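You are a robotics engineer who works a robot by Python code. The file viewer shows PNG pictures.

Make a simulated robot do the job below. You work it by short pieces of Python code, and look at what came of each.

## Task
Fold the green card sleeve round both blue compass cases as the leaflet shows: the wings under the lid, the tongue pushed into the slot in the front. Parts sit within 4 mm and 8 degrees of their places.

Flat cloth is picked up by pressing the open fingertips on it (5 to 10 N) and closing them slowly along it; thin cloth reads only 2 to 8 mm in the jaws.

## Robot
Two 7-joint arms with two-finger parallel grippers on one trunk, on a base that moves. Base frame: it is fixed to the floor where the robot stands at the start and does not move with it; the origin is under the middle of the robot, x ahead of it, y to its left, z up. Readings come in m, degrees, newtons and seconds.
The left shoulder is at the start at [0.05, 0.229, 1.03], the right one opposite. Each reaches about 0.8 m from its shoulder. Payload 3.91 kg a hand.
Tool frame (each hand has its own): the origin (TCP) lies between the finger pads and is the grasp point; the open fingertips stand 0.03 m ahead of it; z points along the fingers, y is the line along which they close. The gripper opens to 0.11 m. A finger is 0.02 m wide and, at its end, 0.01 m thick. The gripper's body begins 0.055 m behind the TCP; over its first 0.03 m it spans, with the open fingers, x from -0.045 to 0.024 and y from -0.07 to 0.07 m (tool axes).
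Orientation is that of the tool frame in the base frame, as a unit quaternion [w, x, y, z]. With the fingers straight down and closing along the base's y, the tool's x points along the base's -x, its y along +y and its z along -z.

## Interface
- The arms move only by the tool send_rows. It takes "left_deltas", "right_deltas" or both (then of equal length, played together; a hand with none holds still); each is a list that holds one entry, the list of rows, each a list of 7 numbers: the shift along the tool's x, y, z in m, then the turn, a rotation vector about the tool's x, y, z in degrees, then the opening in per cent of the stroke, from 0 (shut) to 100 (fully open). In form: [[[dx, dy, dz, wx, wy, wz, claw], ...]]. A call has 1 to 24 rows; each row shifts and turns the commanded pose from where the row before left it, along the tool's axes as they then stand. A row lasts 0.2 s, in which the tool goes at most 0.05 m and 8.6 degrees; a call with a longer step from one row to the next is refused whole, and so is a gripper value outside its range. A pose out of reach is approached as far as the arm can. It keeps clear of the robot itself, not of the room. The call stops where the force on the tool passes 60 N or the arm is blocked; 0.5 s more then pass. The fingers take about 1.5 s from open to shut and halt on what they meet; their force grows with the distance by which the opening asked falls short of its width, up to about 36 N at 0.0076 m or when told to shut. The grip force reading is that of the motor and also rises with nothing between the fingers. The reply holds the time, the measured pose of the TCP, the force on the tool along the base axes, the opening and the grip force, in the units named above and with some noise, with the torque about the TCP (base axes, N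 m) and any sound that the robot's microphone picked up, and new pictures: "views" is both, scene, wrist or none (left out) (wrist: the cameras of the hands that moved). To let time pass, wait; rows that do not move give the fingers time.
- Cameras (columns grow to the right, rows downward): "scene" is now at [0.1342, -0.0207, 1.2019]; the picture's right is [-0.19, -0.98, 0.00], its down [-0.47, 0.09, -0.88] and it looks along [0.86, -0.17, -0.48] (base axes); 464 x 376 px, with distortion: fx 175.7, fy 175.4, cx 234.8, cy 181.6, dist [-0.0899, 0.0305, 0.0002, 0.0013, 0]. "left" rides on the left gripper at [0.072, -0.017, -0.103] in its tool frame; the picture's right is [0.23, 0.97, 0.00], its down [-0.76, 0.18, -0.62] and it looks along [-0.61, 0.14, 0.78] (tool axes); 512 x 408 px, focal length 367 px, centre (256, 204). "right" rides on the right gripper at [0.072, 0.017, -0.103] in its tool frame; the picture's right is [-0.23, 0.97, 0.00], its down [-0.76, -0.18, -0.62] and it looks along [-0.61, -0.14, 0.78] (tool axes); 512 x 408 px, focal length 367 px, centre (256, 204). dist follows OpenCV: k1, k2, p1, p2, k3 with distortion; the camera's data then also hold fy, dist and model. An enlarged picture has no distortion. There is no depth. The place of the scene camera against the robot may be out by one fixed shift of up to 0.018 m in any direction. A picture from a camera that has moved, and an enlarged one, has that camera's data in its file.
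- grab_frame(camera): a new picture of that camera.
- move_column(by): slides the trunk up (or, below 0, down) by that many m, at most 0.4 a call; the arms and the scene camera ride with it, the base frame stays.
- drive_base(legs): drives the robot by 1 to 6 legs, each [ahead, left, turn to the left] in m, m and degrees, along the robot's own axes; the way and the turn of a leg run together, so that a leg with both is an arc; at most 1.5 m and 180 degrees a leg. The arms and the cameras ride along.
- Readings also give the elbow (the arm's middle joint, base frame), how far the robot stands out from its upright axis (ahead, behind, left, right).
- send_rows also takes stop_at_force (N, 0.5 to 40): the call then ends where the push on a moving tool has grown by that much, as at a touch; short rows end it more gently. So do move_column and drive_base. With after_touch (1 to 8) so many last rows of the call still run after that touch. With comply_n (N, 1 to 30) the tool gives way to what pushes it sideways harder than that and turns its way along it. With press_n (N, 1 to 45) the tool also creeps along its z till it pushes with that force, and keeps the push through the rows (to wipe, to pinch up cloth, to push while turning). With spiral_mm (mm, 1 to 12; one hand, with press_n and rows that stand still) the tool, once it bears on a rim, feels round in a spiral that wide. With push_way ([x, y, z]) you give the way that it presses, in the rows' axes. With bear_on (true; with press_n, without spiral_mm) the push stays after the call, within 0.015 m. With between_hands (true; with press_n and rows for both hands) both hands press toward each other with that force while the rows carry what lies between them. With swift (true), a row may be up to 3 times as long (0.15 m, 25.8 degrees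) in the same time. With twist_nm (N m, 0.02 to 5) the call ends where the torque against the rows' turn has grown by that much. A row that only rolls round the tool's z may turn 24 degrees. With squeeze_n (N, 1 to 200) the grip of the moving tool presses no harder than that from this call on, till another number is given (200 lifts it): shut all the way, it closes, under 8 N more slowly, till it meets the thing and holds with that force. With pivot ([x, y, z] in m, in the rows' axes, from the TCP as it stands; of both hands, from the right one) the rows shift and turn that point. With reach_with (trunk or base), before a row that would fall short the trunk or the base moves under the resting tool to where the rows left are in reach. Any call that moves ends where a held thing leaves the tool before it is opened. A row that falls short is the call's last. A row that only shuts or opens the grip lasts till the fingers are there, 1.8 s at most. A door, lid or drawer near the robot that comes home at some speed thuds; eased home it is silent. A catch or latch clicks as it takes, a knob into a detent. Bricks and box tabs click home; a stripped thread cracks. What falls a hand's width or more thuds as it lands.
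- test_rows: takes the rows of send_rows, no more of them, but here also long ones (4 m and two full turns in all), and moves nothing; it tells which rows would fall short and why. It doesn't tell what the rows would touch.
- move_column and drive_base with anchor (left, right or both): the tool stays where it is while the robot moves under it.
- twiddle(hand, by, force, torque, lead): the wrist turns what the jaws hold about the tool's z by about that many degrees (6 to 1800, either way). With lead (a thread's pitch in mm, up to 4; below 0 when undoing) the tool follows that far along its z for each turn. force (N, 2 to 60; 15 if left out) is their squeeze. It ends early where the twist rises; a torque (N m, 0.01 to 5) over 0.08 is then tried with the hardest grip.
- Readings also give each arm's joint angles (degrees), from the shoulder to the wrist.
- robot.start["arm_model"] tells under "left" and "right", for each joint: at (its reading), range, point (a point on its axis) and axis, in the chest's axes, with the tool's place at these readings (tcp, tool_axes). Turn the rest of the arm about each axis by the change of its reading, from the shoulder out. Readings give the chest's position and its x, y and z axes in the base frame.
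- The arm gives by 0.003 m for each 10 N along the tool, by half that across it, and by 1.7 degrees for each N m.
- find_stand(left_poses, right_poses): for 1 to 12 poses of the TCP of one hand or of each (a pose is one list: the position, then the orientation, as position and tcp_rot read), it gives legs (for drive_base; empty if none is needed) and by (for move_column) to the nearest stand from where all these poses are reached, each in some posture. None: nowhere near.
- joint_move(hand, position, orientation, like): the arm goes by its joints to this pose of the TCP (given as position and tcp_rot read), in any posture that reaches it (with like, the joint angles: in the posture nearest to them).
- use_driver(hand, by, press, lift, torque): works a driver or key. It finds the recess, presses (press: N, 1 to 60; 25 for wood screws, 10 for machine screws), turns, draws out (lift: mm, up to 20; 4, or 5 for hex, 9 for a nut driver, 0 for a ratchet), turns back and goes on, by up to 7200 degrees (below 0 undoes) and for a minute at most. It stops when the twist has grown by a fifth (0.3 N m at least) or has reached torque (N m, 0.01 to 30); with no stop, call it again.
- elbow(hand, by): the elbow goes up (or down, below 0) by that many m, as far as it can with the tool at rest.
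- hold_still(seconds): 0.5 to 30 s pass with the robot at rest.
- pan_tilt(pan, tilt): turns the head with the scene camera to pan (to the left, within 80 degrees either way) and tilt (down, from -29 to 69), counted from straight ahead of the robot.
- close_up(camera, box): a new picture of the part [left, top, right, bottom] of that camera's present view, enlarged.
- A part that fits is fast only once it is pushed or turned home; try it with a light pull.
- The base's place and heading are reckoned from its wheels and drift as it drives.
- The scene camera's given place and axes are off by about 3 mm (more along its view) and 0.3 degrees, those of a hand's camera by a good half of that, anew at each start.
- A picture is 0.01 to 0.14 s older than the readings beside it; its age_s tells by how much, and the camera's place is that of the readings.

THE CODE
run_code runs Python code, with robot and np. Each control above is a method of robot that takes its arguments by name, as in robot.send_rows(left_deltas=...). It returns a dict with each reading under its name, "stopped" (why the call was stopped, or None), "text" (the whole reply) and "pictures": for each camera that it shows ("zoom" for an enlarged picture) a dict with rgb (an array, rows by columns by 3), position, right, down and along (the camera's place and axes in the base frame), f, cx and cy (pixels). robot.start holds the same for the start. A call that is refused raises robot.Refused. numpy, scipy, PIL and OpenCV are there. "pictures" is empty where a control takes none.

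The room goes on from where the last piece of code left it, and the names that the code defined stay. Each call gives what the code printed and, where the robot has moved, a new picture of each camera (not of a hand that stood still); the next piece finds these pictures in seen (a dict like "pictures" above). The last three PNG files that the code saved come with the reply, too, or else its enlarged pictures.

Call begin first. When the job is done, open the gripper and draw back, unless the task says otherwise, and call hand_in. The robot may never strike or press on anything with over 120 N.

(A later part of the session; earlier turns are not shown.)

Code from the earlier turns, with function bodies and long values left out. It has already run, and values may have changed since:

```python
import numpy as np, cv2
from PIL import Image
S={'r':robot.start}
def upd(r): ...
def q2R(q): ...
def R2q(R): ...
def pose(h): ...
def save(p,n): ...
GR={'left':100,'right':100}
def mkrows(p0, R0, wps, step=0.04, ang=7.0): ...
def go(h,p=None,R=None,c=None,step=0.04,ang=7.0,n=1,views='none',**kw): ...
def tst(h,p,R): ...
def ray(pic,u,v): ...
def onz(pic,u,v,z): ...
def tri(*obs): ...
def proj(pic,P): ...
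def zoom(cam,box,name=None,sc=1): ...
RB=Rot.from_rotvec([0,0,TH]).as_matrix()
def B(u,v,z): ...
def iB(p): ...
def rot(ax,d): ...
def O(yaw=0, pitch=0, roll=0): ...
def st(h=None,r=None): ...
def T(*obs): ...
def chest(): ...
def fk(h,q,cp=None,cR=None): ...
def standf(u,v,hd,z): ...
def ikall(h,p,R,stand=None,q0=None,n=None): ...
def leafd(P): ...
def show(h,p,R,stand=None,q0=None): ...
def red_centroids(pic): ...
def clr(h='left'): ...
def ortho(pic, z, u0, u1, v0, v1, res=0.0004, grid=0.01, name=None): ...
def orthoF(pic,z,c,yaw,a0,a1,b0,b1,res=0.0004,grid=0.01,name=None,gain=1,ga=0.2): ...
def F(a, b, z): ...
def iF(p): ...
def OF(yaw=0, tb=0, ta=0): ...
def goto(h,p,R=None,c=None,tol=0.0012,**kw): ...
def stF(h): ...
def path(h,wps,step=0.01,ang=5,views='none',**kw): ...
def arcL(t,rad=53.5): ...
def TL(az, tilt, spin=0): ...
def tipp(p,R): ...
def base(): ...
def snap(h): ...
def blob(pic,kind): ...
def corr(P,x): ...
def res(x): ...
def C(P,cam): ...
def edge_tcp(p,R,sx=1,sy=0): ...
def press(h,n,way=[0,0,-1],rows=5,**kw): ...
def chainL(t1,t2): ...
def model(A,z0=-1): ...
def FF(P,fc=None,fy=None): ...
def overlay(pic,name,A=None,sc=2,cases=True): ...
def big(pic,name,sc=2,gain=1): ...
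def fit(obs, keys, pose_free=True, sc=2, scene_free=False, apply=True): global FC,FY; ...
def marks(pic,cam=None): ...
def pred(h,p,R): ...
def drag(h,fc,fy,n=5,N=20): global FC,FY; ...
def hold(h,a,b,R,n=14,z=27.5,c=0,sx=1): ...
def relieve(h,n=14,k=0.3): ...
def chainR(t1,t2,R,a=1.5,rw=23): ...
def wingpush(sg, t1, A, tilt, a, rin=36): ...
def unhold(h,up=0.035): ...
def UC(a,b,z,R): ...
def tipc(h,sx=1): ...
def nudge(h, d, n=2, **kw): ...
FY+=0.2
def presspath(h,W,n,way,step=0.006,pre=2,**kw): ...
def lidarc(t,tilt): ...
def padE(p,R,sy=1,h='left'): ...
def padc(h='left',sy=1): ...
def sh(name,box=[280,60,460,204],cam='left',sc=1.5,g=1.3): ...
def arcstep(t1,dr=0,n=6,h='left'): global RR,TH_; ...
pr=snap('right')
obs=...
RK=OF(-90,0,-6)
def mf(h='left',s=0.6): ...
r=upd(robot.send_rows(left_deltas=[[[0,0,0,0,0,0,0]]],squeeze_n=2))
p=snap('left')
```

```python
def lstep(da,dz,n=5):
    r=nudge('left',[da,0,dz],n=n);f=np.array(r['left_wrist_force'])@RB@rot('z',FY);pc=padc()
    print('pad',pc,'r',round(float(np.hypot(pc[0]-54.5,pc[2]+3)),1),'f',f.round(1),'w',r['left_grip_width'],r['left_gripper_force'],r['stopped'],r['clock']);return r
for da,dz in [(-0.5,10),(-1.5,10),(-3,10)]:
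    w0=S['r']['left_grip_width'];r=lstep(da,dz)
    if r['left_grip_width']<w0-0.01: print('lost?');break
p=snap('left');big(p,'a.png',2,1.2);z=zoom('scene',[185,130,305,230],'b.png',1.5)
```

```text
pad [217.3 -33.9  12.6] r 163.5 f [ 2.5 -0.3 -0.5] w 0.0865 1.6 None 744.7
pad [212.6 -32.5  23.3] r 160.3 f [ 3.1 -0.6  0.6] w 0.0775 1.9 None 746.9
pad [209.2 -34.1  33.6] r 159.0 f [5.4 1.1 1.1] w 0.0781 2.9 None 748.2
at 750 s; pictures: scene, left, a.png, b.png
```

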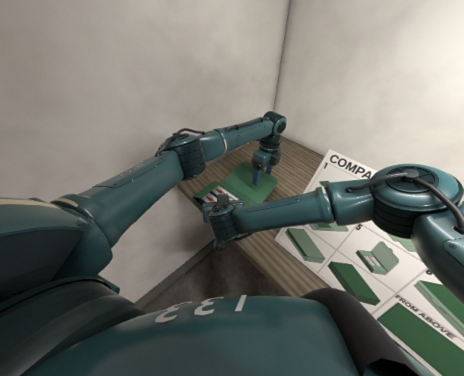

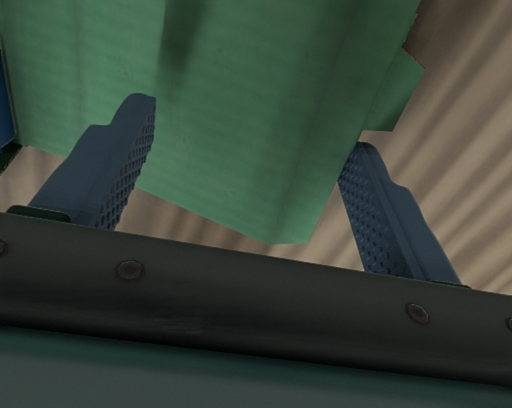

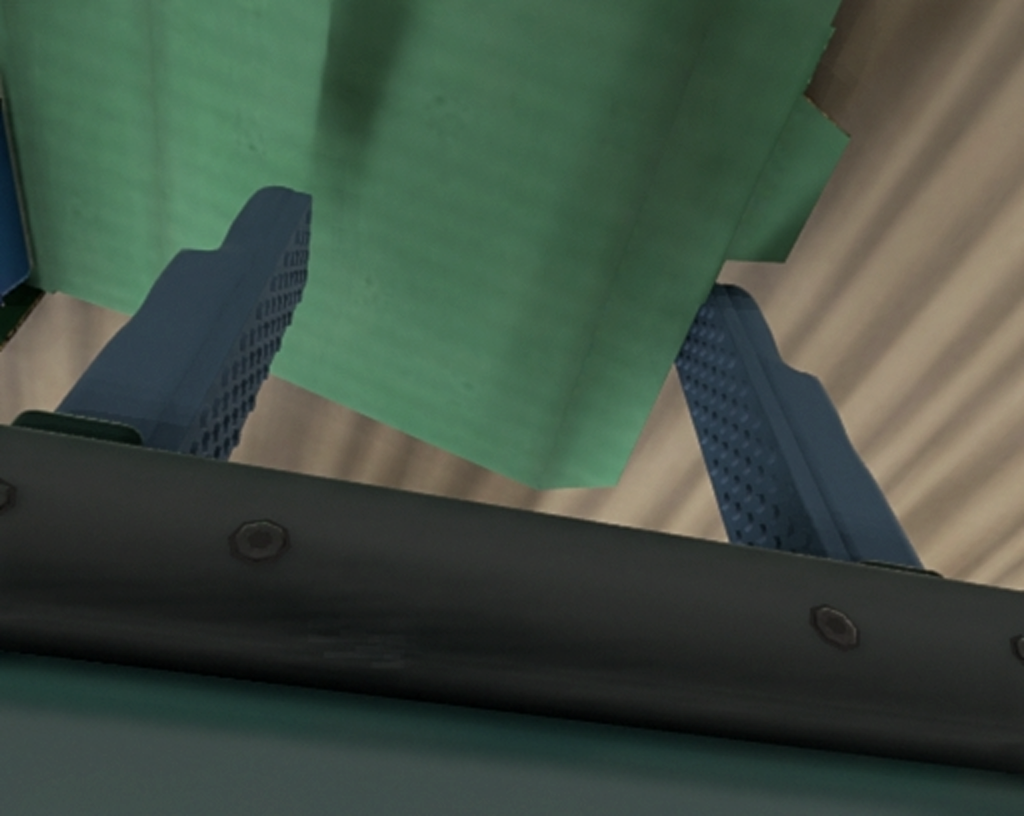

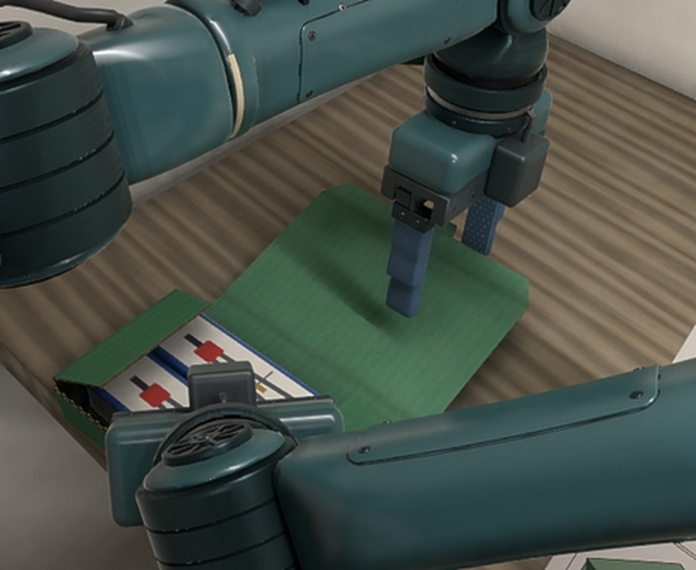

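```python
for da,dz in [(-2.5,12),(-6,14),(-9,14),(-12,13)]:
    w0=S['r']['left_grip_width'];r=lstep(da,dz,6)
    if r['left_grip_width']<w0-0.012: print('jaw closed a lot');break
p=snap('left');big(p,'a.png',2,1.2);z=zoom('scene',[185,130,305,230],'b.png',1.5);stF('right')
```

```text
pad [206.6 -33.6  45.1] r 159.5 f [ 3.  -1.2 -0.2] w 0.0775 1.6 None 753.6
pad [201.1 -33.1  59.9] r 159.5 f [4.1 0.  1.4] w 0.0777 1.7 None 755.3
pad [193.1 -32.6  74.6] r 158.8 f [6.1 0.1 2.3] w 0.0778 1.9 None 756.9
pad [181.  -33.5  89.6] r 156.8 f [ 3.9 -1.   1.8] w 0.078 1.8 None 758.6
right F-frame [-26.1 -20.9  54.7] z [ 0.506  0.556 -0.66 ] y [-0.739  0.673 -0.   ] force [-0.5  0.4 13.7] w 0.0002 gf 27.5 None []
at 760 s; pictures: scene, left, a.png, b.png
```

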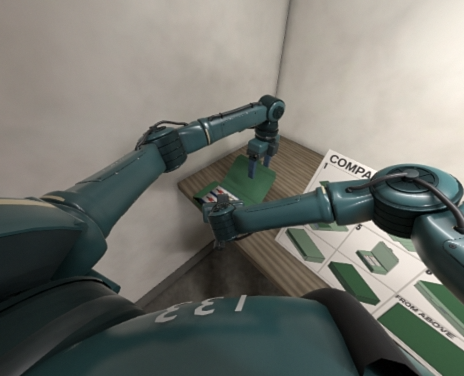

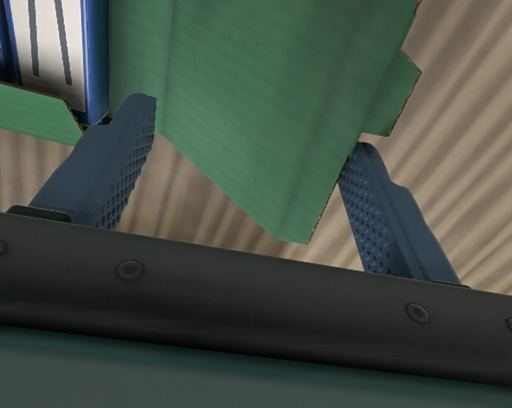

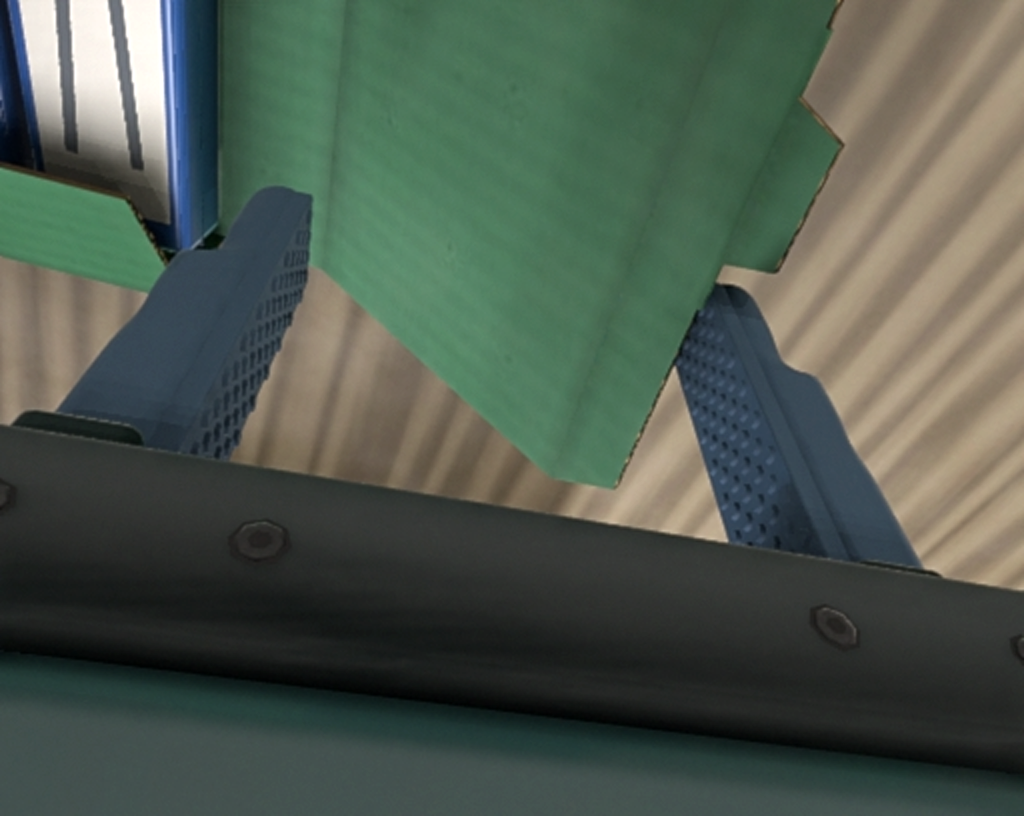

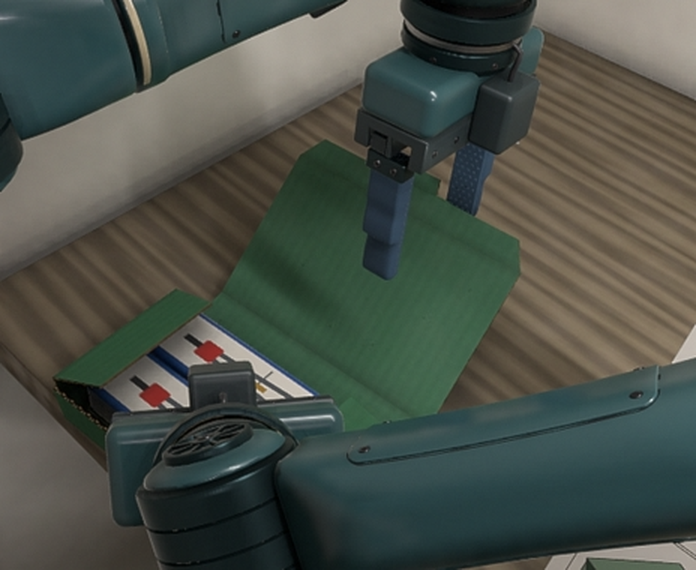

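```python
print(mf(s=1.0))
obs=[(p,'left','lip',1,615,487),(p,'left','lip',0,556,478),(p,'left','tg',0,718,265),(p,'left','tg',3,802,97),(p,'left','tg',2,843,145),(p,'left','tg',1,779,272),(p,'left','lid',0,325,273)]
fit(obs,['bk','lid','lip','tg'],pose_free=False)
overlay(C(p,'left'),'a.png')
```

```text
[ 3.14 -0.31  1.86]
FC [571.7 489.3] FY 4.88 {'bk': 16.6, 'lid': 26.4, 'lip': 13.8, 'tg': -3.3} res mm [-0.1  3.   1.6  1.1  1.  -0.3 -0.2 -0.1  0.4  0.4 -0.3  1.3  3.2 -1.1]
at 763 s; pictures: scene, a.png
```

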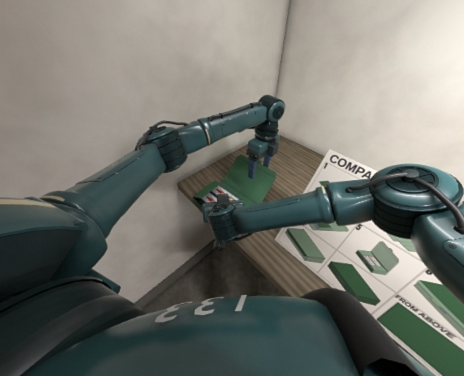

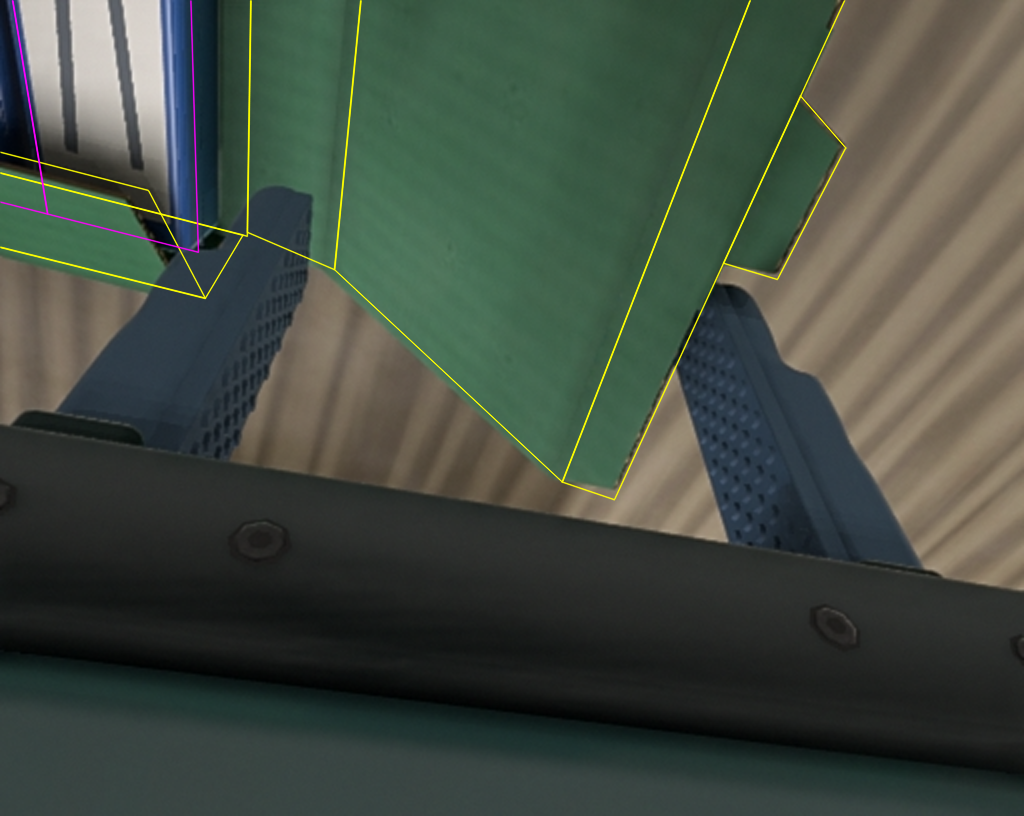

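```python
pr2=snap('right')
im=np.concatenate([pr['rgb'][:260],pr2['rgb'][:260]],0);im=cv2.resize(im,None,fx=2,fy=2,interpolation=cv2.INTER_CUBIC);Image.fromarray(np.clip(im*1.4,0,255).astype(np.uint8)).save('a.png')
overlay(C(pr2,'right'),'b.png')
z=zoom('scene',[185,130,305,230]);overlay(C(z,'scene'),'c.png',sc=2)
```

```text
at 768 s; pictures: scene, a.png, b.png, c.png
```

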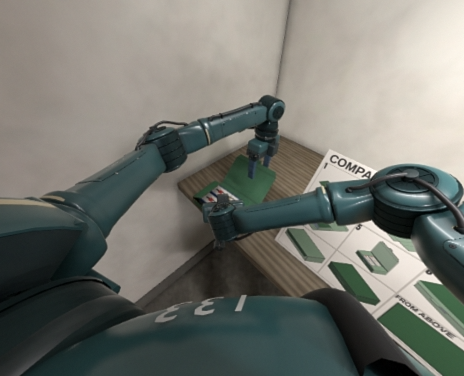

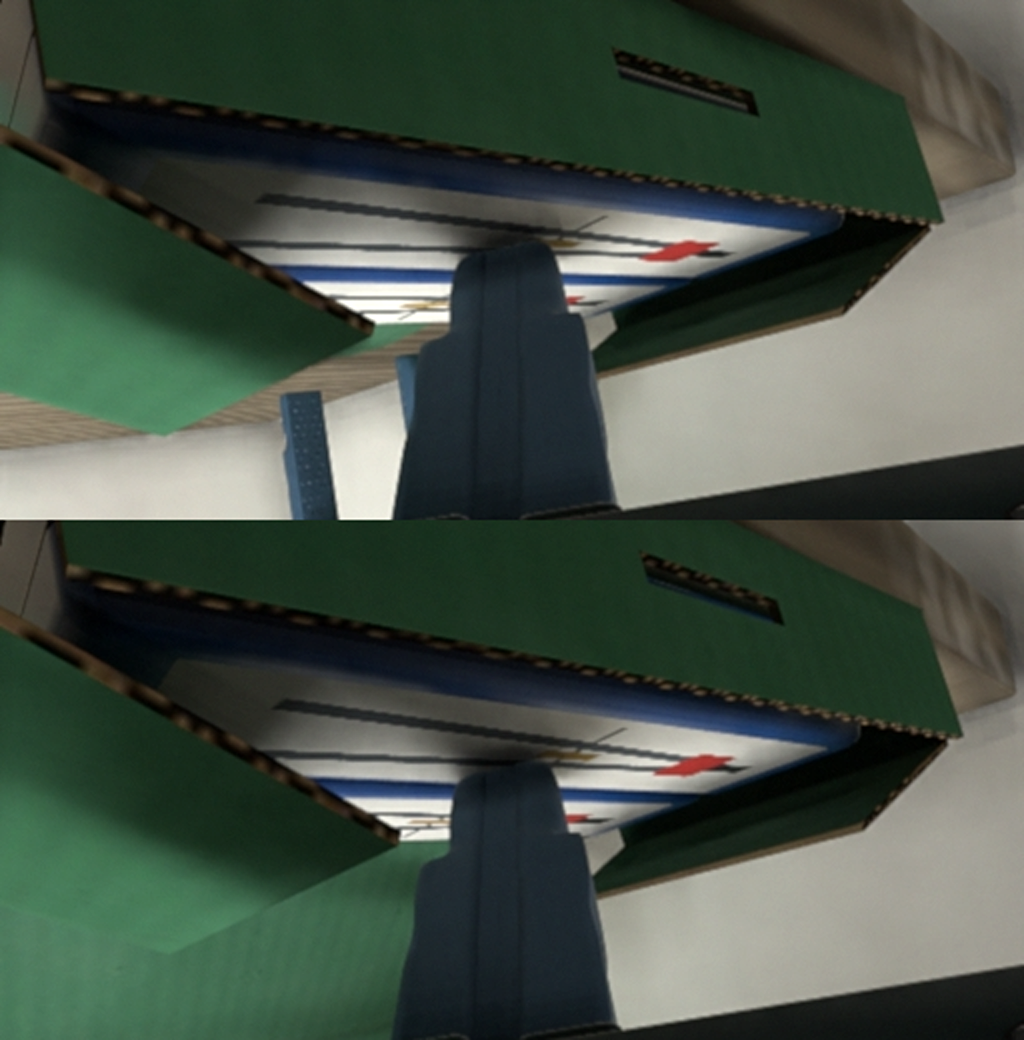

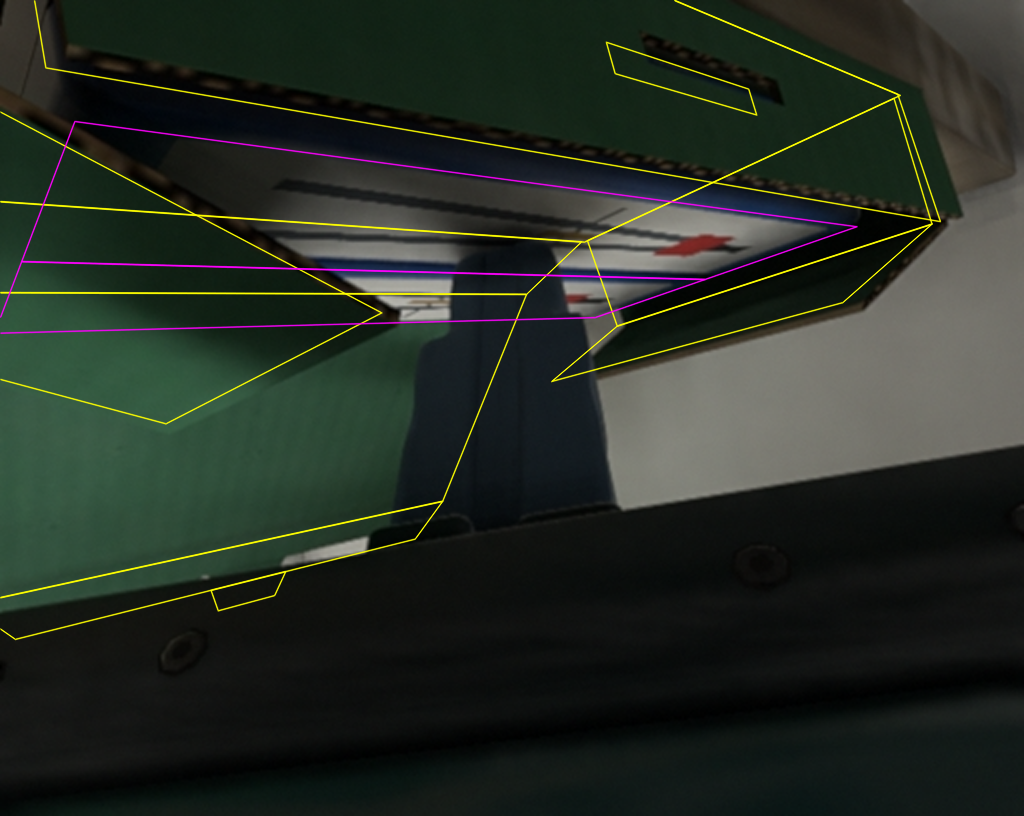

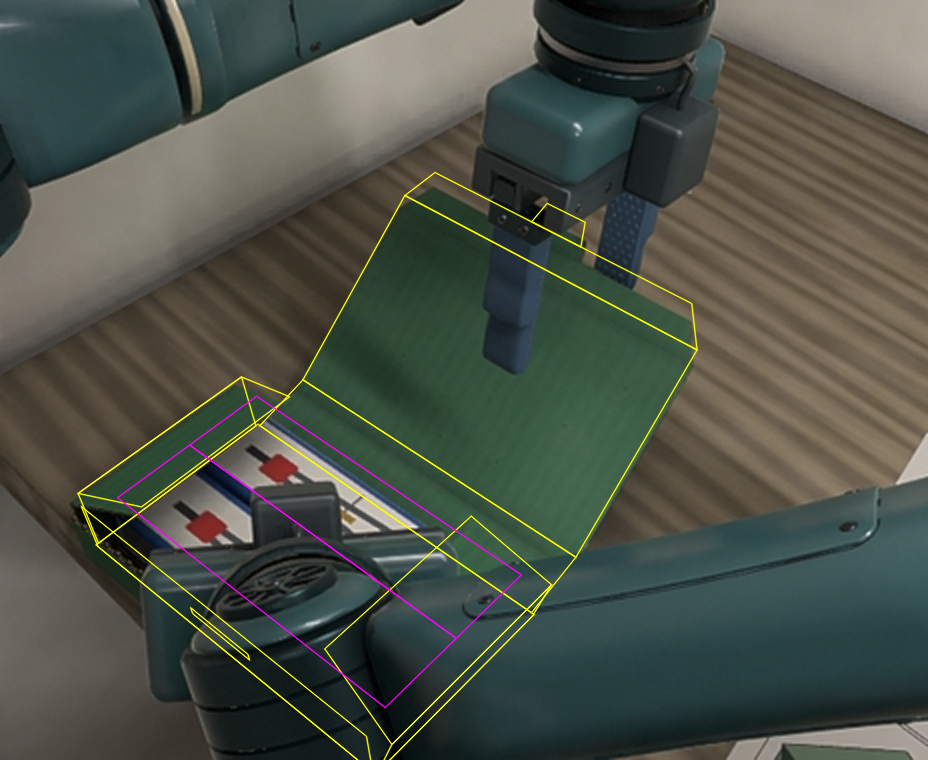

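```python
zl=zoom('left',[0,0,190,150],'a.png',2)
obs=[(p,'left','lip',1,615,487),(p,'left','lip',0,556,478),(p,'left','tg',0,718,265),(p,'left','tg',3,802,97),(p,'left','tg',2,843,145),(p,'left','tg',1,779,272),(p,'left','lid',0,325,273),
(pr2,'right','front',1,66,50),(pr2,'right','front',2,960,214),(pr2,'right','slot',0,641,33),(pr2,'right','slot',3,775,78),(pr2,'right','wingR',1,399,317),(pr2,'right','wingR',2,172,429),(pr2,'right','wingL',1,865,307)]
fit(obs,['bk','lid','lip','f'])
overlay(C(p,'left'),'b.png');overlay(C(pr2,'right'),'c.png')
```

```text
FC [568.2 489.4] FY 4.54 {'bk': 17.4, 'lid': 23.7, 'lip': 9.0, 'f': 82.4} res mm [-0.3  1.   0.  -0.4  0.7 -1.2 -0.7 -0.2  0.4  0.2 -0.   0.3 -1.  -1.8
  0.1 -1.2 -0.   0.3 -1.5 -0.7 -0.9  0.2  0.5 -1.4 -0.2 -1.6 -1.4 -1.7]
at 770 s; pictures: a.png, b.png, c.png
```

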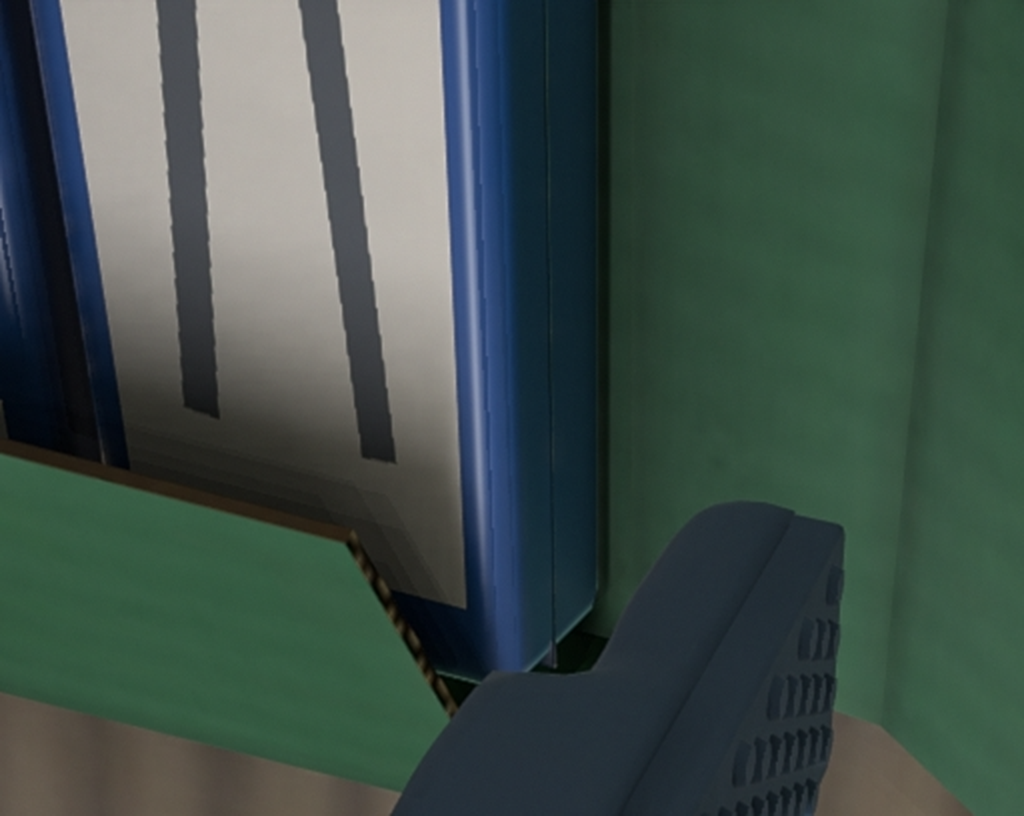

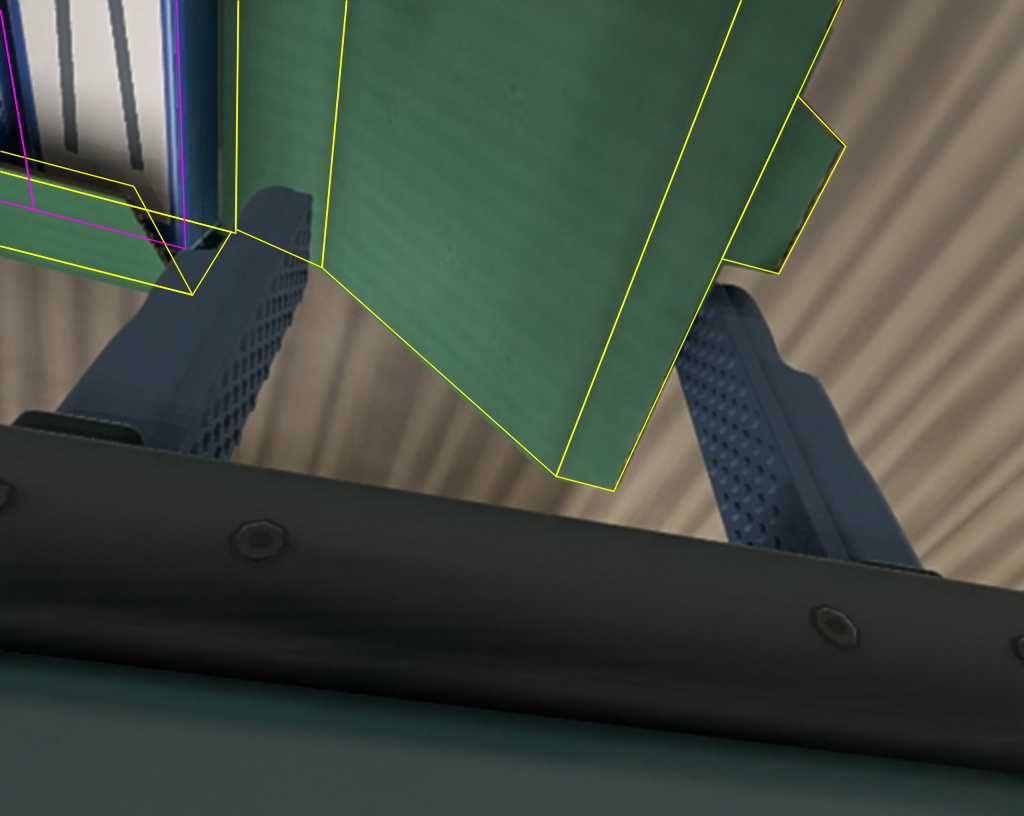

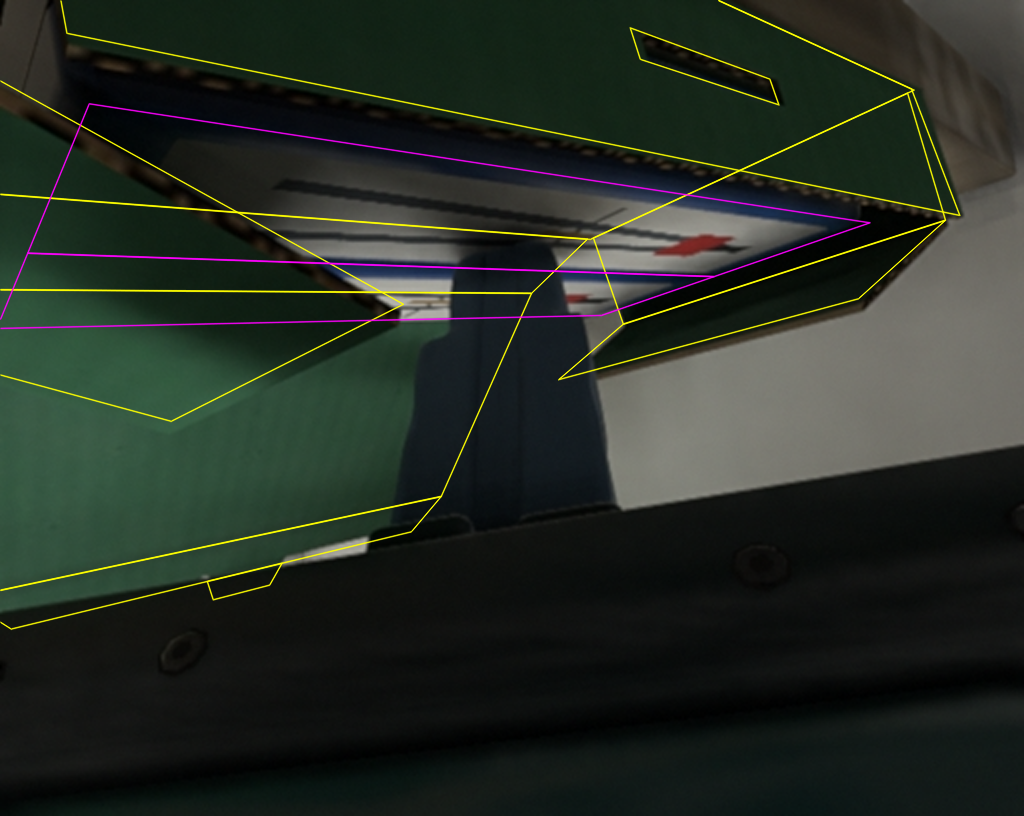

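```python
print(padc())
def lto(t,Rr,n=6):
    pc=padc();tg=np.array([54.5+Rr*np.cos(np.radians(t)),-3+Rr*np.sin(np.radians(t))])
    return lstep(tg[0]-pc[0],tg[1]-pc[2],n)
for t,Rr in [(42,159),(49,158),(56,156)]:
    w0=S['r']['left_grip_width'];r=lto(t,Rr)
    if r['left_grip_width']<w0-0.012: print('jaw closed a lot');break
p=snap('left');big(p,'a.png',2,1.2);z=zoom('scene',[175,110,305,230],'b.png',1.5);stF('right')
```

```text
[183.7 -31.8  88.2]
pad [161.6 -32.3 100.8] r 149.1 f [0.8 0.7 0.3] w 0.057 0.8 None 774.0
jaw closed a lot
right F-frame [-22.7 -21.4  54.7] z [ 0.503  0.559 -0.66 ] y [-0.743  0.669 -0.   ] force [-0.6 -0.7 13.8] w 0.0002 gf 28.1 None []
at 776 s; pictures: scene, left, a.png, b.png
```

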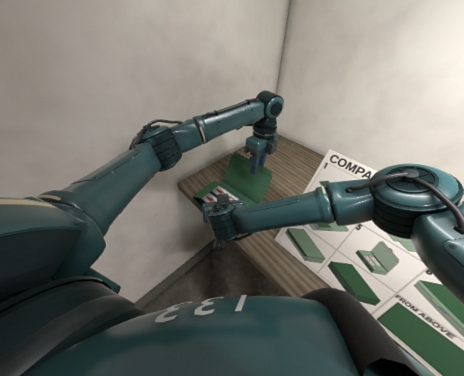

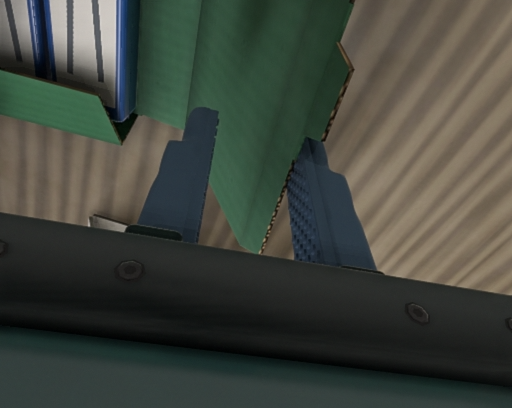

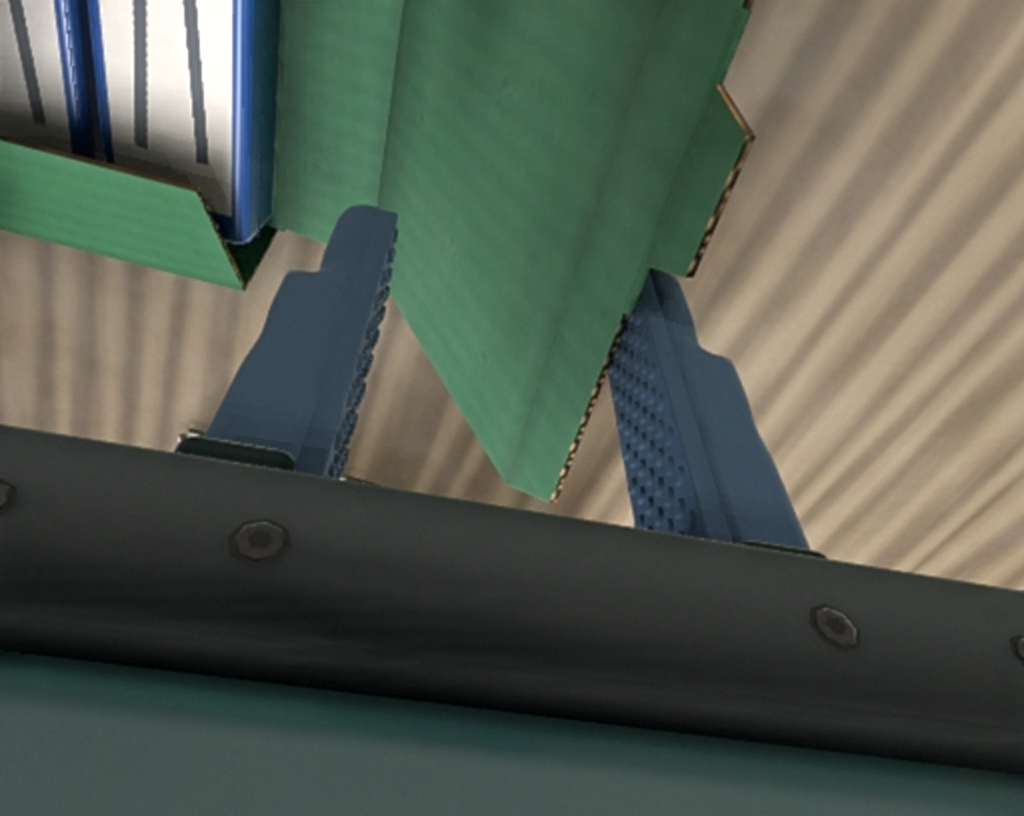

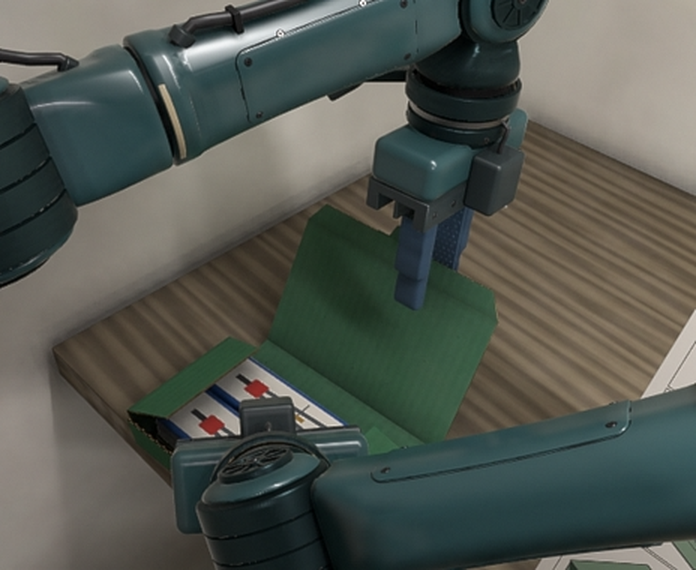

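```python
print(S['r']['left_grip_width'],padc())
GR['left']=50
r=lstep(-14,6,6)
r=lstep(-16,8,6)
p=snap('left');big(p,'a.png',2,1.2);z=zoom('scene',[175,110,305,230],'b.png',1.5);stF('right');print(padc(),mf())
```

```text
0.0473 [156.9 -32.  100.9]
pad [147.7 -33.2 107.7] r 144.7 f [1.  0.4 1.5] w 0.0554 0.6 None 778.8
pad [130.  -32.3 115.4] r 140.4 f [-0.2 -0.6 -0.9] w 0.0554 0.4 None 780.4
right F-frame [-22.7 -21.4  54.7] z [ 0.503  0.559 -0.66 ] y [-0.743  0.669 -0.   ] force [ 0.4  0.2 14.1] w 0.0002 gf 28.1 None []
[130.1 -32.1 115.6] [ 0.34 -0.23  0.4 ]
at 781 s; pictures: scene, left, a.png, b.png
```

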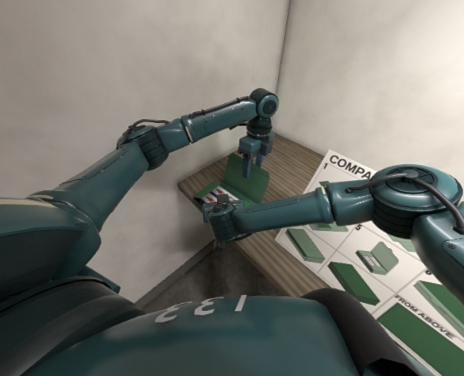

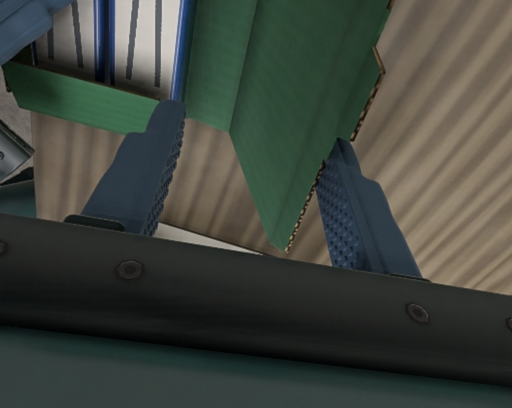

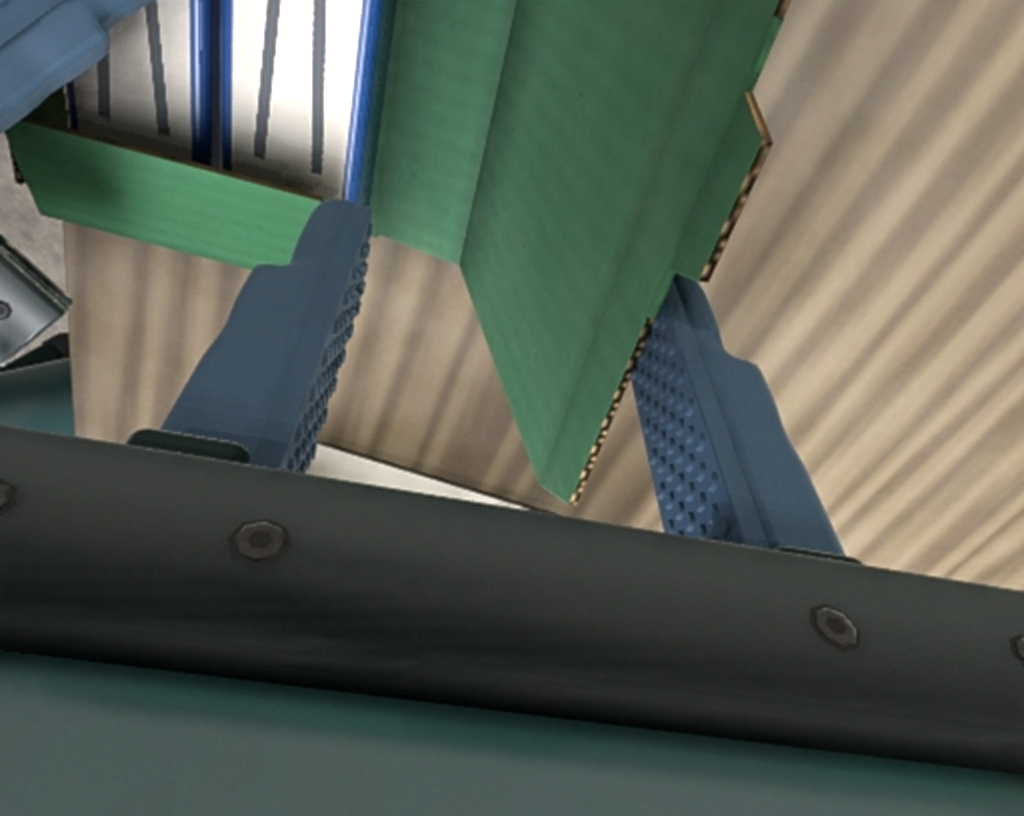

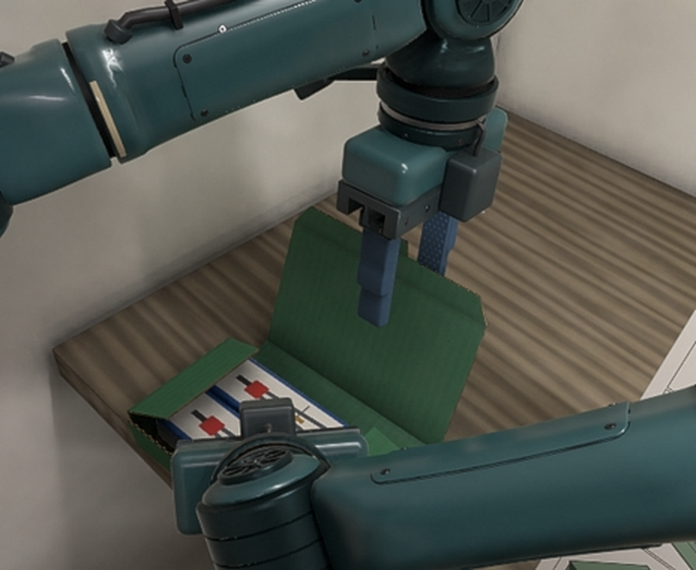

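```python
r=lstep(-10,10,5)
GR['left']=30
r=lstep(-6,8,6)
r=lstep(-15,6,6)
r=lstep(-15,1,6)
p=snap('left');big(p,'a.png',2,1.2);z=zoom('scene',[175,110,305,230],'b.png',1.5);stF('right');print(padc(),mf())
```

```text
pad [119.1 -32.6 125.4] r 143.7 f [-0.7  1.   0.3] w 0.0554 0.3 None 782.8
pad [104.  -32.3 134.5] r 146.1 f [ 1.1 -0.2  0.6] w 0.034 0.9 None 784.5
pad [ 88.8 -32.4 140.1] r 147.2 f [-0.2 -0.4  0.7] w 0.034 0.1 None 786.0
pad [ 74.8 -30.7 142.4] r 146.8 f [0.2 0.3 0.4] w 0.034 0.1 None 787.6
right F-frame [-22.7 -21.4  54.7] z [ 0.503  0.559 -0.66 ] y [-0.743  0.669 -0.   ] force [-0.7 -0.3 13.5] w 0.0002 gf 28.1 None []
[ 75.2 -33.4 142.4] [0.21 0.25 0.04]
at 789 s; pictures: scene, left, a.png, b.png
```

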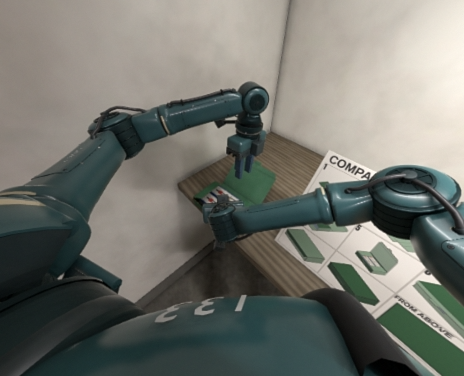

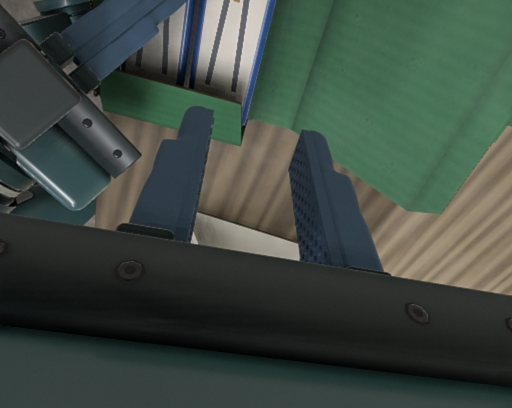

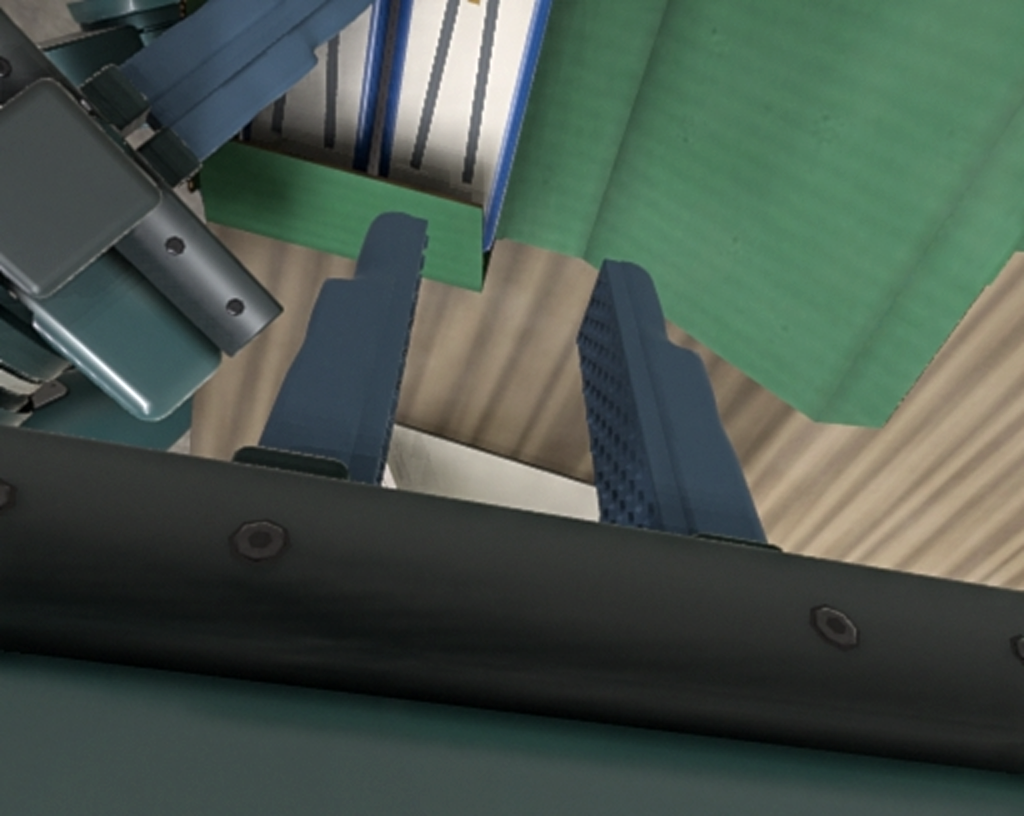

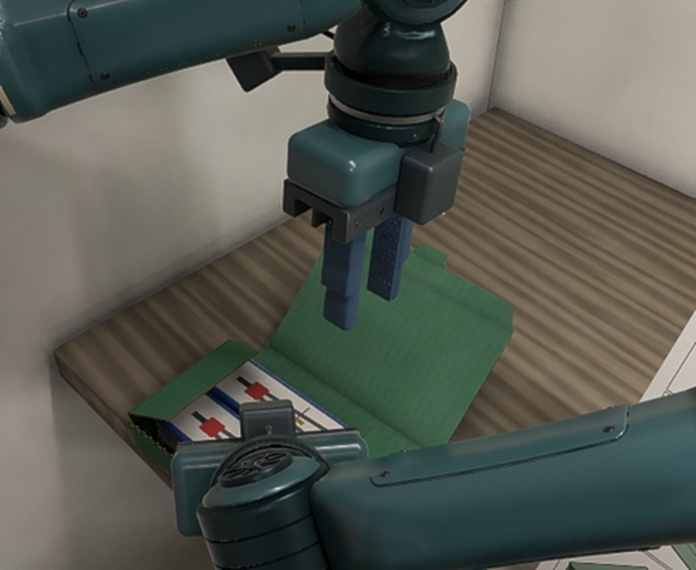

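```python
zs=zoom('scene',[175,110,305,230]);big(zs,'c.png',2,1.3)
obs=[(p,'left','lip',1,882,427),(p,'left','lip',0,816,421),(p,'left','lid',0,585,260),(p,'left','bk',0,503,241),(p,'left','wingR',3,481,291),(p,'left','wingR',2,483,207),(p,'left','wingR',0,208,220)]
fit(obs,['bk','lid','lip'],pose_free=False)
overlay(C(p,'left'),'a.png');overlay(C(zs,'scene'),'b.png')
```

```text
FC [568.2 489.4] FY 4.53 {'bk': 0.5, 'lid': 45.1, 'lip': 2.7} res mm [ 0.5  1.   0.4  0.6  2.4 -2.7  2.5 -4.1  3.8 -2.   3.8 -3.3  1.5 -3.3]
at 789 s; pictures: c.png, a.png, b.png
```

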